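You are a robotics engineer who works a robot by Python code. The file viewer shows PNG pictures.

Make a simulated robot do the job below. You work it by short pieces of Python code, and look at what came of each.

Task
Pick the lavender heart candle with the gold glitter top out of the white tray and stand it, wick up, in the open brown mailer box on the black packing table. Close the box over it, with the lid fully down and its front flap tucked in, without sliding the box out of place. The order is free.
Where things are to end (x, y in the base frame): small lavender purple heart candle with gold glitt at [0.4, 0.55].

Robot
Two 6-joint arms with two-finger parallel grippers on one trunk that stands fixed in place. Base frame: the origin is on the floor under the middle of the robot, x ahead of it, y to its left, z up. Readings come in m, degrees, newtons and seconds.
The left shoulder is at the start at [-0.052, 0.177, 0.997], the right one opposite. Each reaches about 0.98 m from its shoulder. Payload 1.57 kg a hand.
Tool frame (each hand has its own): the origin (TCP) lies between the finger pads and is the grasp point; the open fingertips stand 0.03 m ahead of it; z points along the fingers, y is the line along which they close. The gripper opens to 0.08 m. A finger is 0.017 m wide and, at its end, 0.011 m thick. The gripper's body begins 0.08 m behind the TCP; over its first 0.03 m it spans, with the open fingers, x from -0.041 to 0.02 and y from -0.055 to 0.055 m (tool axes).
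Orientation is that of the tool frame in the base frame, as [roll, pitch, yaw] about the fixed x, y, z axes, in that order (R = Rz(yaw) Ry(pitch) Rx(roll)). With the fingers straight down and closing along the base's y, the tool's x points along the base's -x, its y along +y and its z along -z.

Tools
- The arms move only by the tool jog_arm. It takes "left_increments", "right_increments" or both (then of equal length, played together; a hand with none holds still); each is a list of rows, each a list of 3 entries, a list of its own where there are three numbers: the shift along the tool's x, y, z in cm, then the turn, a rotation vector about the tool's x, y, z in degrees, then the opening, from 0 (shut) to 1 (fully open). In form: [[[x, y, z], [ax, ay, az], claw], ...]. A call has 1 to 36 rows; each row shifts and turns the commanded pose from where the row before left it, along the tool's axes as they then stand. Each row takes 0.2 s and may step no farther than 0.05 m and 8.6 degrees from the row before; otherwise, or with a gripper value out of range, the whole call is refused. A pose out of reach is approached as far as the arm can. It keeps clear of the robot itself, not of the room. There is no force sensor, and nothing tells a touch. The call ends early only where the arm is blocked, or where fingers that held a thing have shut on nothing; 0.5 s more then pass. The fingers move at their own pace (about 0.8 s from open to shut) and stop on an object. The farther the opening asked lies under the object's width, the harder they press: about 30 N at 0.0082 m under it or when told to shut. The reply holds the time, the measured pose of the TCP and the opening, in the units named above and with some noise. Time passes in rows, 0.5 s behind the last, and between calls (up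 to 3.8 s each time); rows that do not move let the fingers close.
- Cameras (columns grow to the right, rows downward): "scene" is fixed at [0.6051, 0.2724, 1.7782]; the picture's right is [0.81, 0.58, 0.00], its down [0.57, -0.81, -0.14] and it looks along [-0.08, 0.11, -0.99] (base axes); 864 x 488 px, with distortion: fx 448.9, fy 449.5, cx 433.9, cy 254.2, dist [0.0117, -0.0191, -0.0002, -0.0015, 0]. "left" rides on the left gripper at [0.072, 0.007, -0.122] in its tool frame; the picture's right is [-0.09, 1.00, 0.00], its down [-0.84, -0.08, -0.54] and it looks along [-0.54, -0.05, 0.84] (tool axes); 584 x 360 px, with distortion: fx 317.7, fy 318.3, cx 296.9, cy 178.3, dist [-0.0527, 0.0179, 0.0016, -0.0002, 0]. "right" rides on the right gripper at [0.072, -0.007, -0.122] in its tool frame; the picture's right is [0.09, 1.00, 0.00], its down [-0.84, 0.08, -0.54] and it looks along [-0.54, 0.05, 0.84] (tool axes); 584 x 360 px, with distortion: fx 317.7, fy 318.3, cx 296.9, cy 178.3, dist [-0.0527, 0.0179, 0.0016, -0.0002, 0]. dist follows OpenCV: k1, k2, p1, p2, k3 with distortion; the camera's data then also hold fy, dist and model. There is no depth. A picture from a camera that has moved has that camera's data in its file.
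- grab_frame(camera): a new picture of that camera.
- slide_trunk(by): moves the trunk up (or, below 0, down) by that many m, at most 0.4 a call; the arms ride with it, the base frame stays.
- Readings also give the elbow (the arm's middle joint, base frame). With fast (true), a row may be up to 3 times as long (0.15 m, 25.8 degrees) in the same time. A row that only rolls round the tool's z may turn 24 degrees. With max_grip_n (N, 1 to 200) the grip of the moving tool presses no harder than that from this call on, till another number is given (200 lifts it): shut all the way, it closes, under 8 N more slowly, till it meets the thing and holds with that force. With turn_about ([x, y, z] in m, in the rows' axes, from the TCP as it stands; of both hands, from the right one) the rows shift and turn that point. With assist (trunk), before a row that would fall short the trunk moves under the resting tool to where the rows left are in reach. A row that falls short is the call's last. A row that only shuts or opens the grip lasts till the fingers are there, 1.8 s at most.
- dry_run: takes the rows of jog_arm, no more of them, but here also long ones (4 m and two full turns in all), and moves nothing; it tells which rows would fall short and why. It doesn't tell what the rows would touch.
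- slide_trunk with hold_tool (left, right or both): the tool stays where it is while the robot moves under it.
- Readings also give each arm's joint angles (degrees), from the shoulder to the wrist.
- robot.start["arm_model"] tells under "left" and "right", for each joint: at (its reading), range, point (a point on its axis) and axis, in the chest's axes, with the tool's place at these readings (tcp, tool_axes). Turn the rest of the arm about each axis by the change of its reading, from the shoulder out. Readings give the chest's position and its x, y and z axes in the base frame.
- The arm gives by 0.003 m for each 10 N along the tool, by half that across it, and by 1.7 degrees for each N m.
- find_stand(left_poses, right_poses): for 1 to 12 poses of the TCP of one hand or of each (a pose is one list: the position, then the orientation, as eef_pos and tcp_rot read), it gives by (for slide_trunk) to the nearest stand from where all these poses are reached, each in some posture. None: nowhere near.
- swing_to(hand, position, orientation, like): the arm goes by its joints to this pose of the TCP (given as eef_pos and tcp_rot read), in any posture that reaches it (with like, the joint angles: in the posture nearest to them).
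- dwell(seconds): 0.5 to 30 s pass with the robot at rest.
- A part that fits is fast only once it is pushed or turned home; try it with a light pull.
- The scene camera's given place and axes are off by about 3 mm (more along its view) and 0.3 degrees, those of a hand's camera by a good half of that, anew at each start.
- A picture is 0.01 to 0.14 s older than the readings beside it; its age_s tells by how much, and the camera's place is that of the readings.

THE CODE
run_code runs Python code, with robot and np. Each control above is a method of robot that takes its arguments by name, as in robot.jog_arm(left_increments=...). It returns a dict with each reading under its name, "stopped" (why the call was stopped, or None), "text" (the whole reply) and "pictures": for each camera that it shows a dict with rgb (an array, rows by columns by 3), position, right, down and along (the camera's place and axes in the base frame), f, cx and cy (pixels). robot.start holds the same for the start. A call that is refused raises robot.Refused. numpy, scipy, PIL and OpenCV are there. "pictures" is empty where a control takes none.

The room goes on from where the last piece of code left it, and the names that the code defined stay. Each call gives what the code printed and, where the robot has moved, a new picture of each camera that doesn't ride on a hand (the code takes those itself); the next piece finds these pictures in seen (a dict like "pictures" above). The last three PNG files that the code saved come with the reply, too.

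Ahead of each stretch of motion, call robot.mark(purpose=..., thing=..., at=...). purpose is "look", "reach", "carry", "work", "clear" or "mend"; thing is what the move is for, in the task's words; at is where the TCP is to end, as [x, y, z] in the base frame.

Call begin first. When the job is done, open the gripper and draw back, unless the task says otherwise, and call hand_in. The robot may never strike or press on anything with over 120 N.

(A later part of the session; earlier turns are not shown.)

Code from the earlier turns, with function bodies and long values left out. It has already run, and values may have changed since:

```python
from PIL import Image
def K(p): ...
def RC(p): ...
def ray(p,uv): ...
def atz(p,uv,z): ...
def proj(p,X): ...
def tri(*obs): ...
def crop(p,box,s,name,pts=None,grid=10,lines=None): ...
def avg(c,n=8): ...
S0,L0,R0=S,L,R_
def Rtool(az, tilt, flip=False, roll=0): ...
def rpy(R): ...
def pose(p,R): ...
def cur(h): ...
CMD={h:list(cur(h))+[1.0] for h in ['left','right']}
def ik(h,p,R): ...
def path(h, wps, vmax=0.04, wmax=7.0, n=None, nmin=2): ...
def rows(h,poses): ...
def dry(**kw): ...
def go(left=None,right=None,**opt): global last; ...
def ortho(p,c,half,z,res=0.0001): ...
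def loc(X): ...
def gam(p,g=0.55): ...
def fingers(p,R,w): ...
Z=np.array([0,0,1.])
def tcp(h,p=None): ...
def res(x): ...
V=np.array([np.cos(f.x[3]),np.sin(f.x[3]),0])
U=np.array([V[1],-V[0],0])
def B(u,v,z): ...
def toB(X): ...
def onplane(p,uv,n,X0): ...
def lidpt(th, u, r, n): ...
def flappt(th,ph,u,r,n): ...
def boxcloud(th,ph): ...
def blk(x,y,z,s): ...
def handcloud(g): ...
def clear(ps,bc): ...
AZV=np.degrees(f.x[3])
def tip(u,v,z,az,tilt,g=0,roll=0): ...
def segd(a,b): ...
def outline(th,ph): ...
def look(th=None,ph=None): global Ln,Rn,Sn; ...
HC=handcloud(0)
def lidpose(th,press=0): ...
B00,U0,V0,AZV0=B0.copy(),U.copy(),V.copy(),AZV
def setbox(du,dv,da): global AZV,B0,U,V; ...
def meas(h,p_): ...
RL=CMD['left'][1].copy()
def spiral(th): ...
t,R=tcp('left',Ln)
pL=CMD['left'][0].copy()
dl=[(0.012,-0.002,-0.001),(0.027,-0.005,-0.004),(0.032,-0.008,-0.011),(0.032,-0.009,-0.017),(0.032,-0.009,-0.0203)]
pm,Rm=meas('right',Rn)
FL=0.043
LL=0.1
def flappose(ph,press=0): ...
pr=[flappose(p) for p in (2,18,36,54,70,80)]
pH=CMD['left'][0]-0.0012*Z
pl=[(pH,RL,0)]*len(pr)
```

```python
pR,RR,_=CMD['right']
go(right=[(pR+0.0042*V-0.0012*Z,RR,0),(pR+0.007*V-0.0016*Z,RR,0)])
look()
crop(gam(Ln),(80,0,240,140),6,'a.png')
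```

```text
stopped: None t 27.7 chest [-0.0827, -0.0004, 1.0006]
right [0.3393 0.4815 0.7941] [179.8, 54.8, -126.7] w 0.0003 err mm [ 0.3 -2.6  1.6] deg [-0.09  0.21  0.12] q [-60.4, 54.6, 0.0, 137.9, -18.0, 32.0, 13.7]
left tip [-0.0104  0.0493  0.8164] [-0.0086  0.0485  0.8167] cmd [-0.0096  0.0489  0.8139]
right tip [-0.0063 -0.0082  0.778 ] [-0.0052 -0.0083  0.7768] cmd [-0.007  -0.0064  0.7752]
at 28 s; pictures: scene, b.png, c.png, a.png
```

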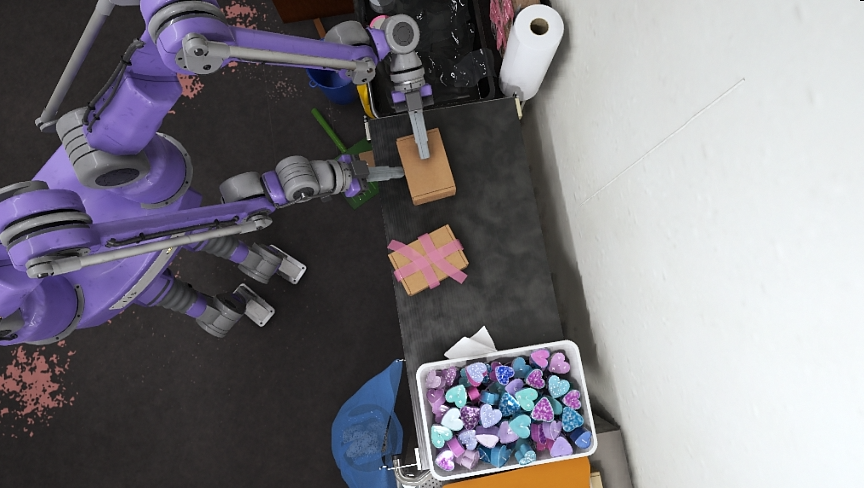

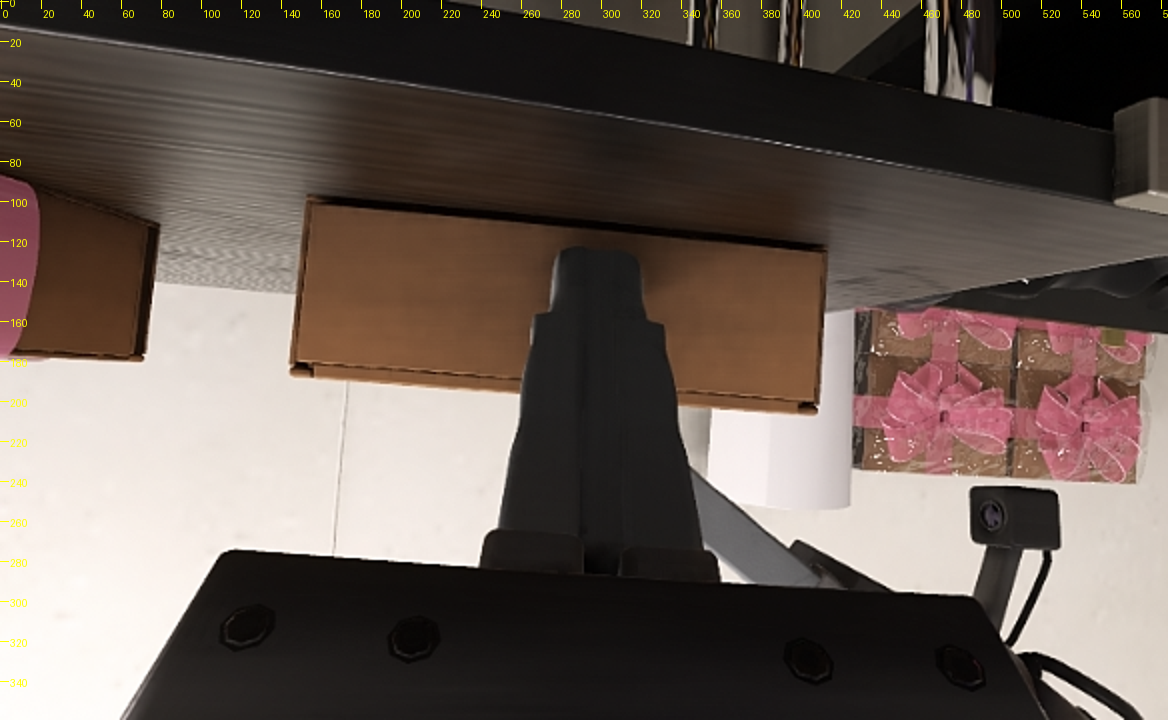

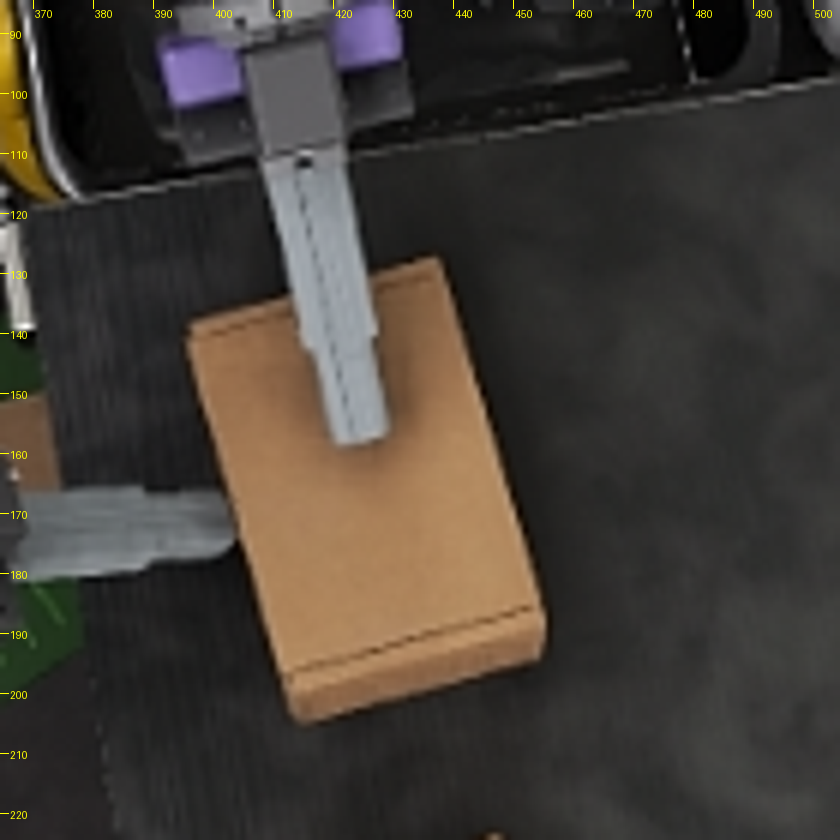

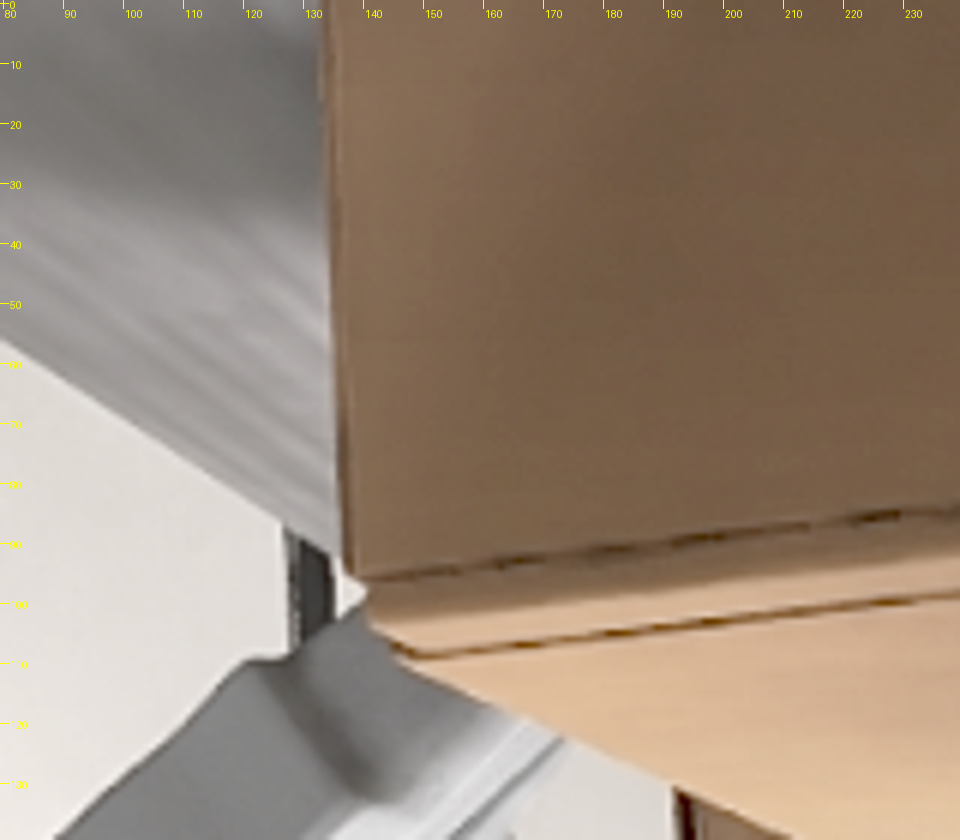

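```python
pR=CMD['right'][0].copy(); pL=CMD['left'][0].copy()
eR=pR-0.11*V+0.07*Z+0.015*U; eL=pL+0.085*Z-0.07*U
robot.mark(purpose='clear',thing='brown mailer box',at=[float(x) for x in eL])
go(right=[(pR-0.007*V+0.001*Z,RR,0),(pR-0.018*V+0.005*Z,RR,0),(pR-0.03*V+0.012*Z,RR,0)],left=[(pL,RL,0),(pL+0.007*Z,RL,0),(pL+0.022*Z-0.008*U,RL,0)])
look()
```

```text
stopped: None t 28.8 chest [-0.0831, 0.0007, 1.0013]
left [0.3621 0.5691 0.8542] [179.6, 54.5, 138.6] w 0.0 err mm [ 0.7 -0.6  1.1] deg [0.4  0.1  0.08] q [61.4, 46.2, 0.0, 132.6, 60.2, 97.8, -100.7]
right [0.3246 0.4588 0.8062] [179.7, 54.8, -126.7] w 0.0003 err mm [ 4.4 -1.9  1.7] deg [-0.06  0.26  0.2 ] q [-60.7, 50.3, 0.0, 141.1, -18.5, 32.1, 14.3]
left tip [-0.0167  0.0503  0.8361] [-0.0168  0.0489  0.8368] cmd [-0.0176  0.0489  0.8359]
right tip [-0.0024 -0.0355  0.7881] [-0.0025 -0.0352  0.7889] cmd [-0.007  -0.0364  0.7872]
at 29 s; pictures: scene, a.png, b.png, c.png
```

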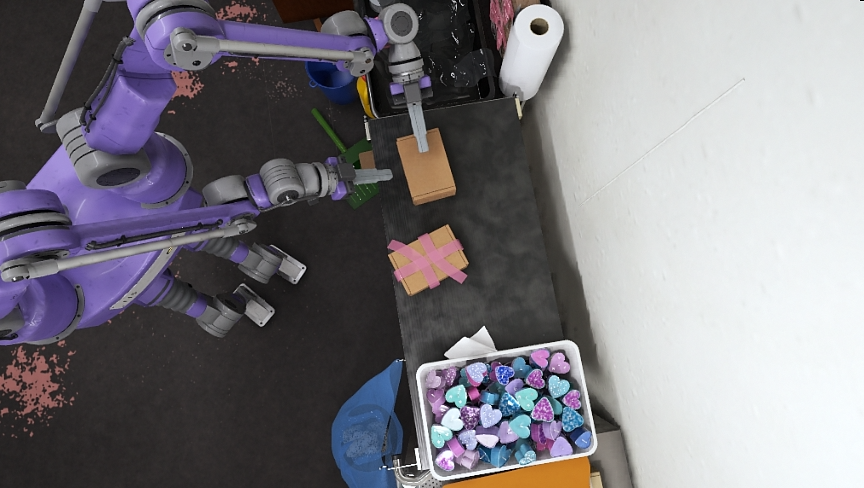

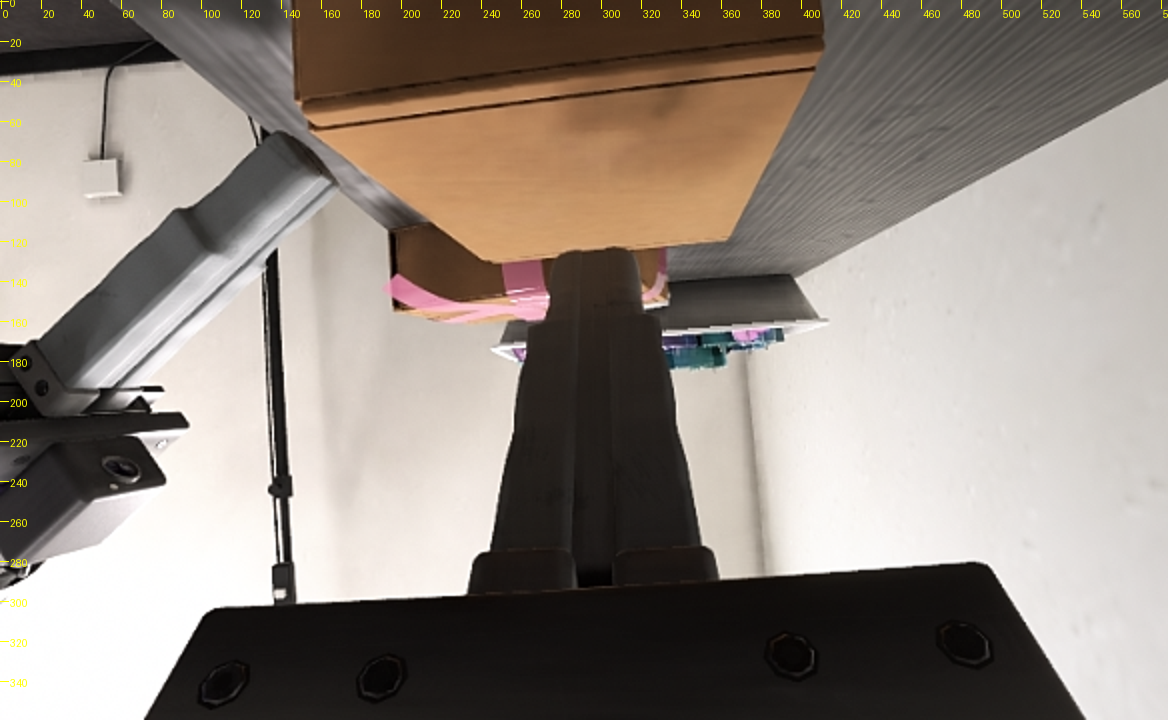

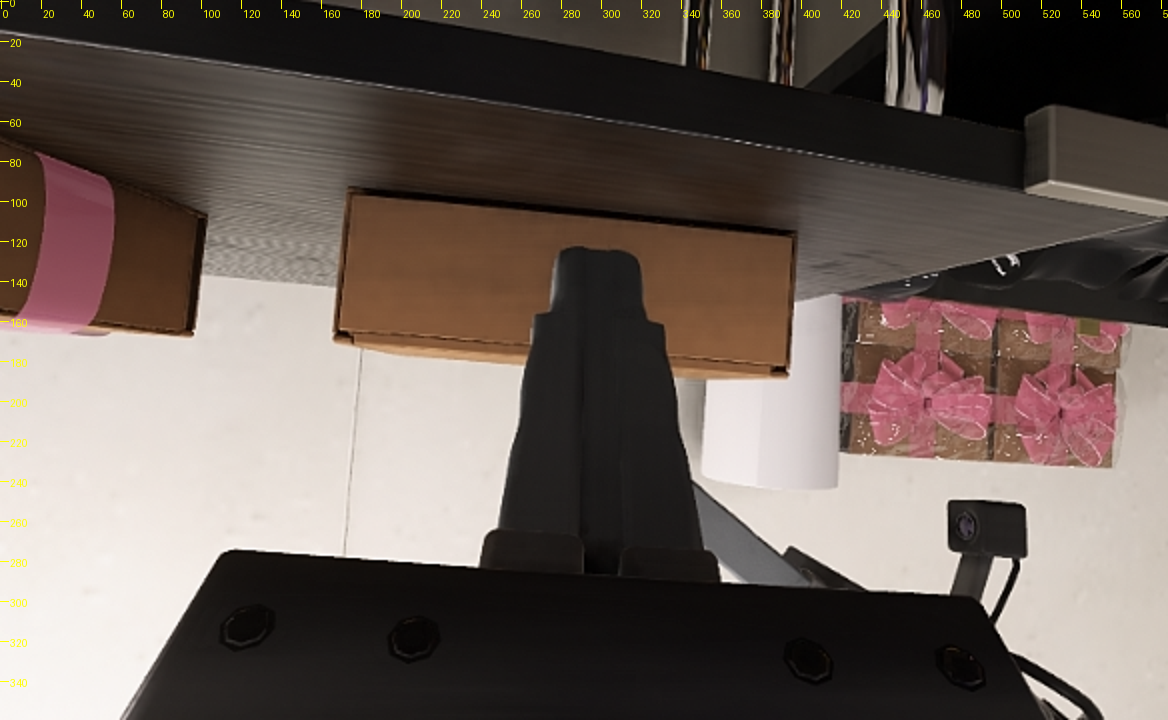

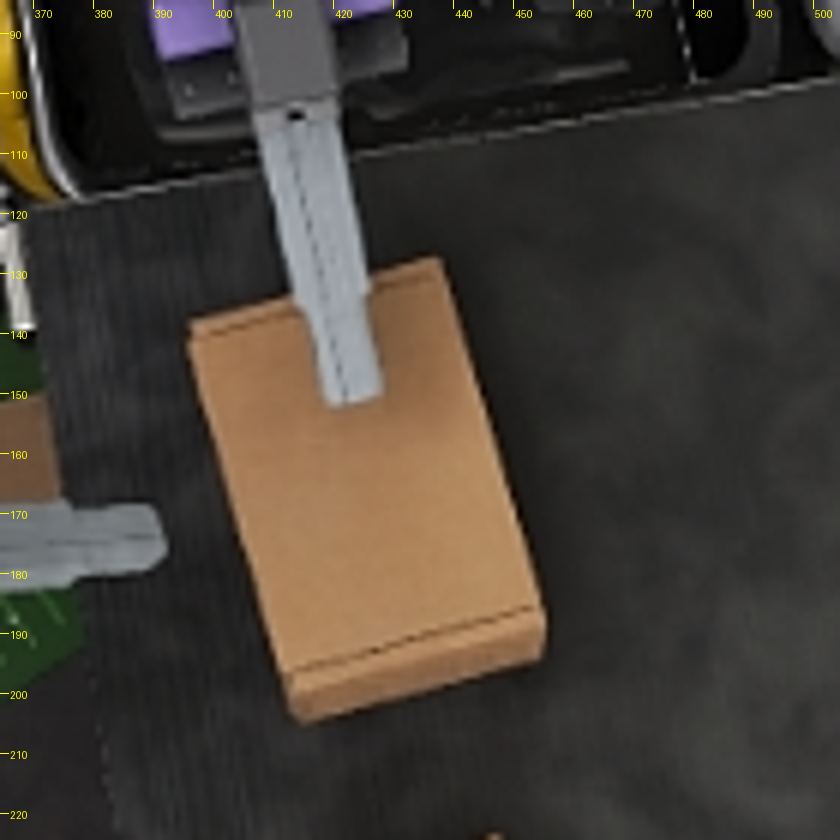

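```python
pl=path('left',[(eL,RL,1.0)],n=5);pr=path('right',[(eR,RR,1.0)],n=5)
d=robot.dry_run(left_increments=rows('left',pl),right_increments=rows('right',pr))['text'];print(d)
assert d.startswith('every row')
go(left=pl,right=pr)
look()
Image.fromarray(np.hstack([S0['rgb'][60:,340:620],Sn['rgb'][60:,340:620]])).resize((1120,856),Image.BICUBIC).save('c.png')
print('box centre shift',B(0,0.0485,0)-(B00+0.0485*V0))
w=np.array([0.3964,0.5466,0])-B00;print('candle',B(w@U0,w@V0,0.78))
```

```text
every row is in reach
stopped: None t 30.2 chest [-0.0831, 0.0005, 1.0014]
left [0.3131 0.6085 0.9183] [179.5, 54.1, 138.7] w 0.0797 err mm [0.1 0.  2.2] deg [0.7  0.36 0.26] q [68.1, 41.3, 0.0, 124.0, 59.4, 103.5, -104.1]
right [0.2851 0.3863 0.8638] [179.6, 54.8, -126.8] w 0.08 err mm [ 3.1 -2.6  1.3] deg [-0.02  0.3   0.18] q [-61.3, 34.4, 0.0, 144.9, -19.3, 32.2, 15.3]
left tip [-0.0794  0.0479  0.9011] [-0.0797  0.0492  0.9007] cmd [-0.0796  0.0489  0.8989]
right tip [ 0.011  -0.1181  0.8469] [ 0.0119 -0.1165  0.8465] cmd [ 0.008  -0.1164  0.8452]
box centre shift [-0.0035 -0.0027  0.    ]
candle [0.3928 0.5439 0.78  ]
at 30 s; pictures: scene, a.png, b.png, c.png
```

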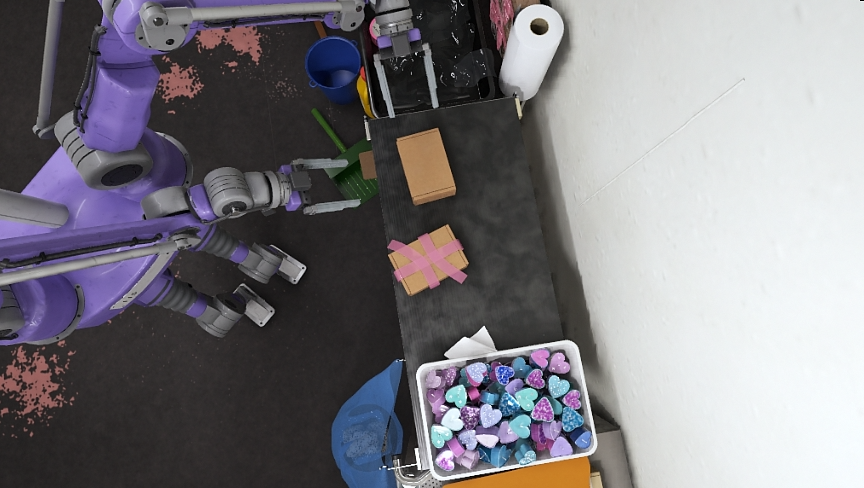

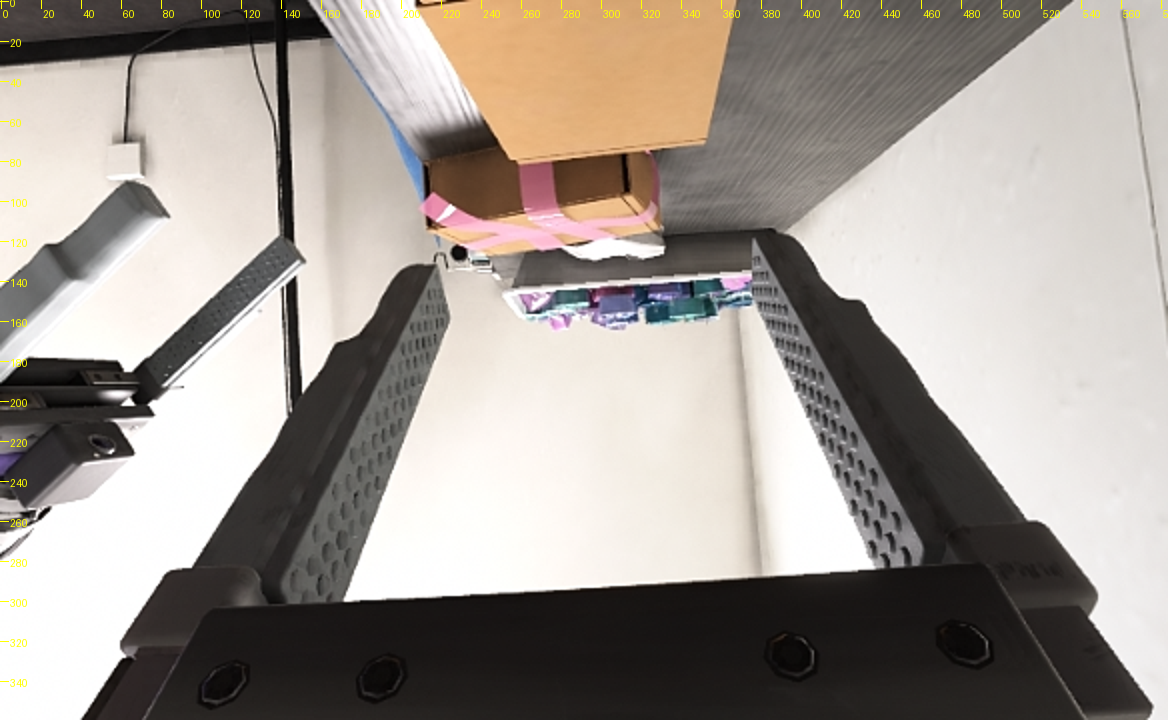

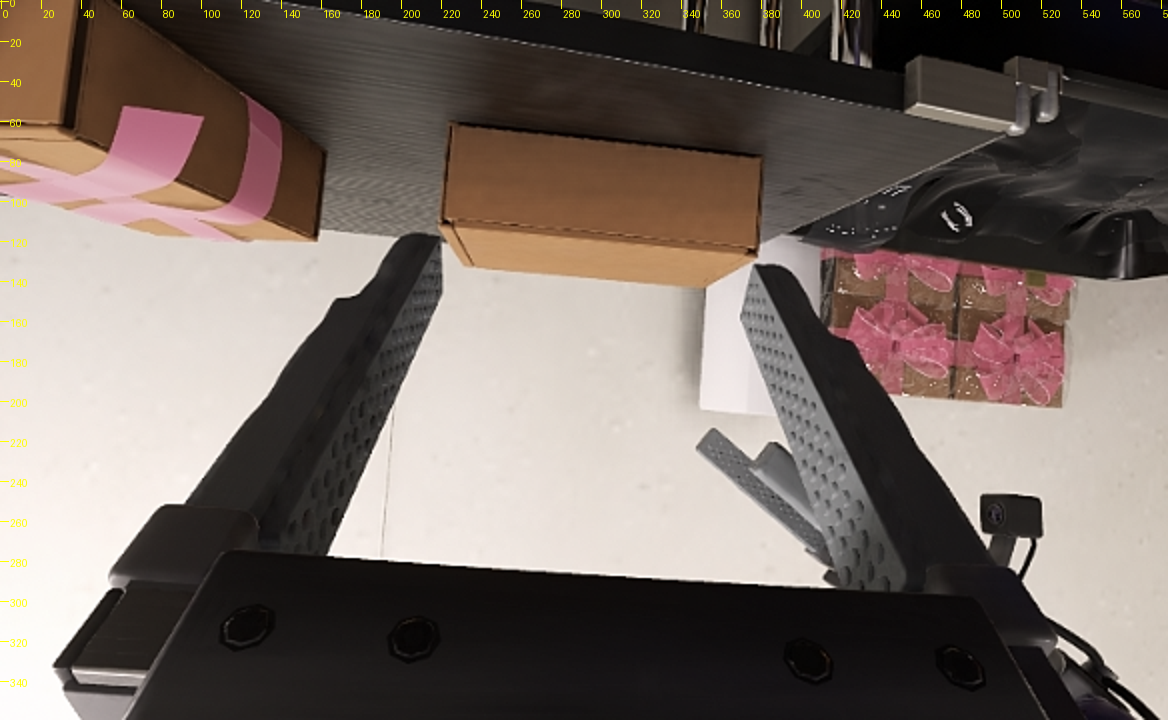

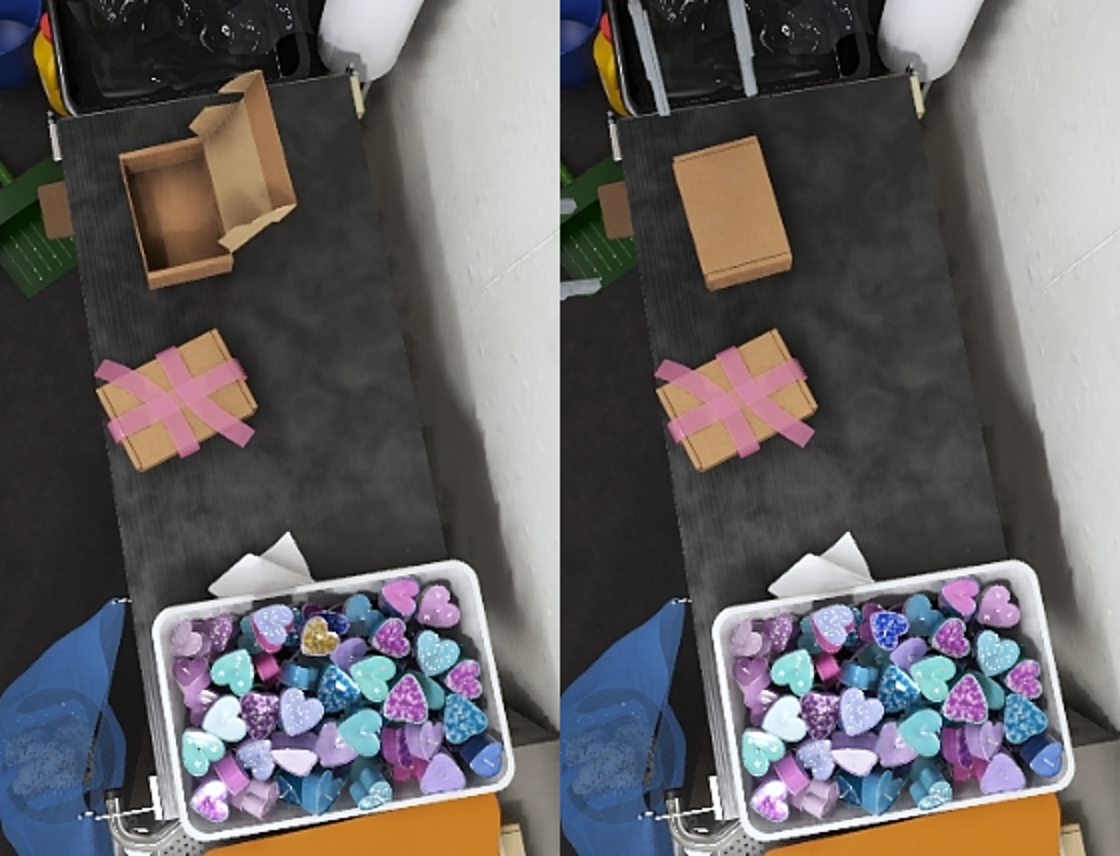

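Request:
hand_in()

```text
Handed in.
```

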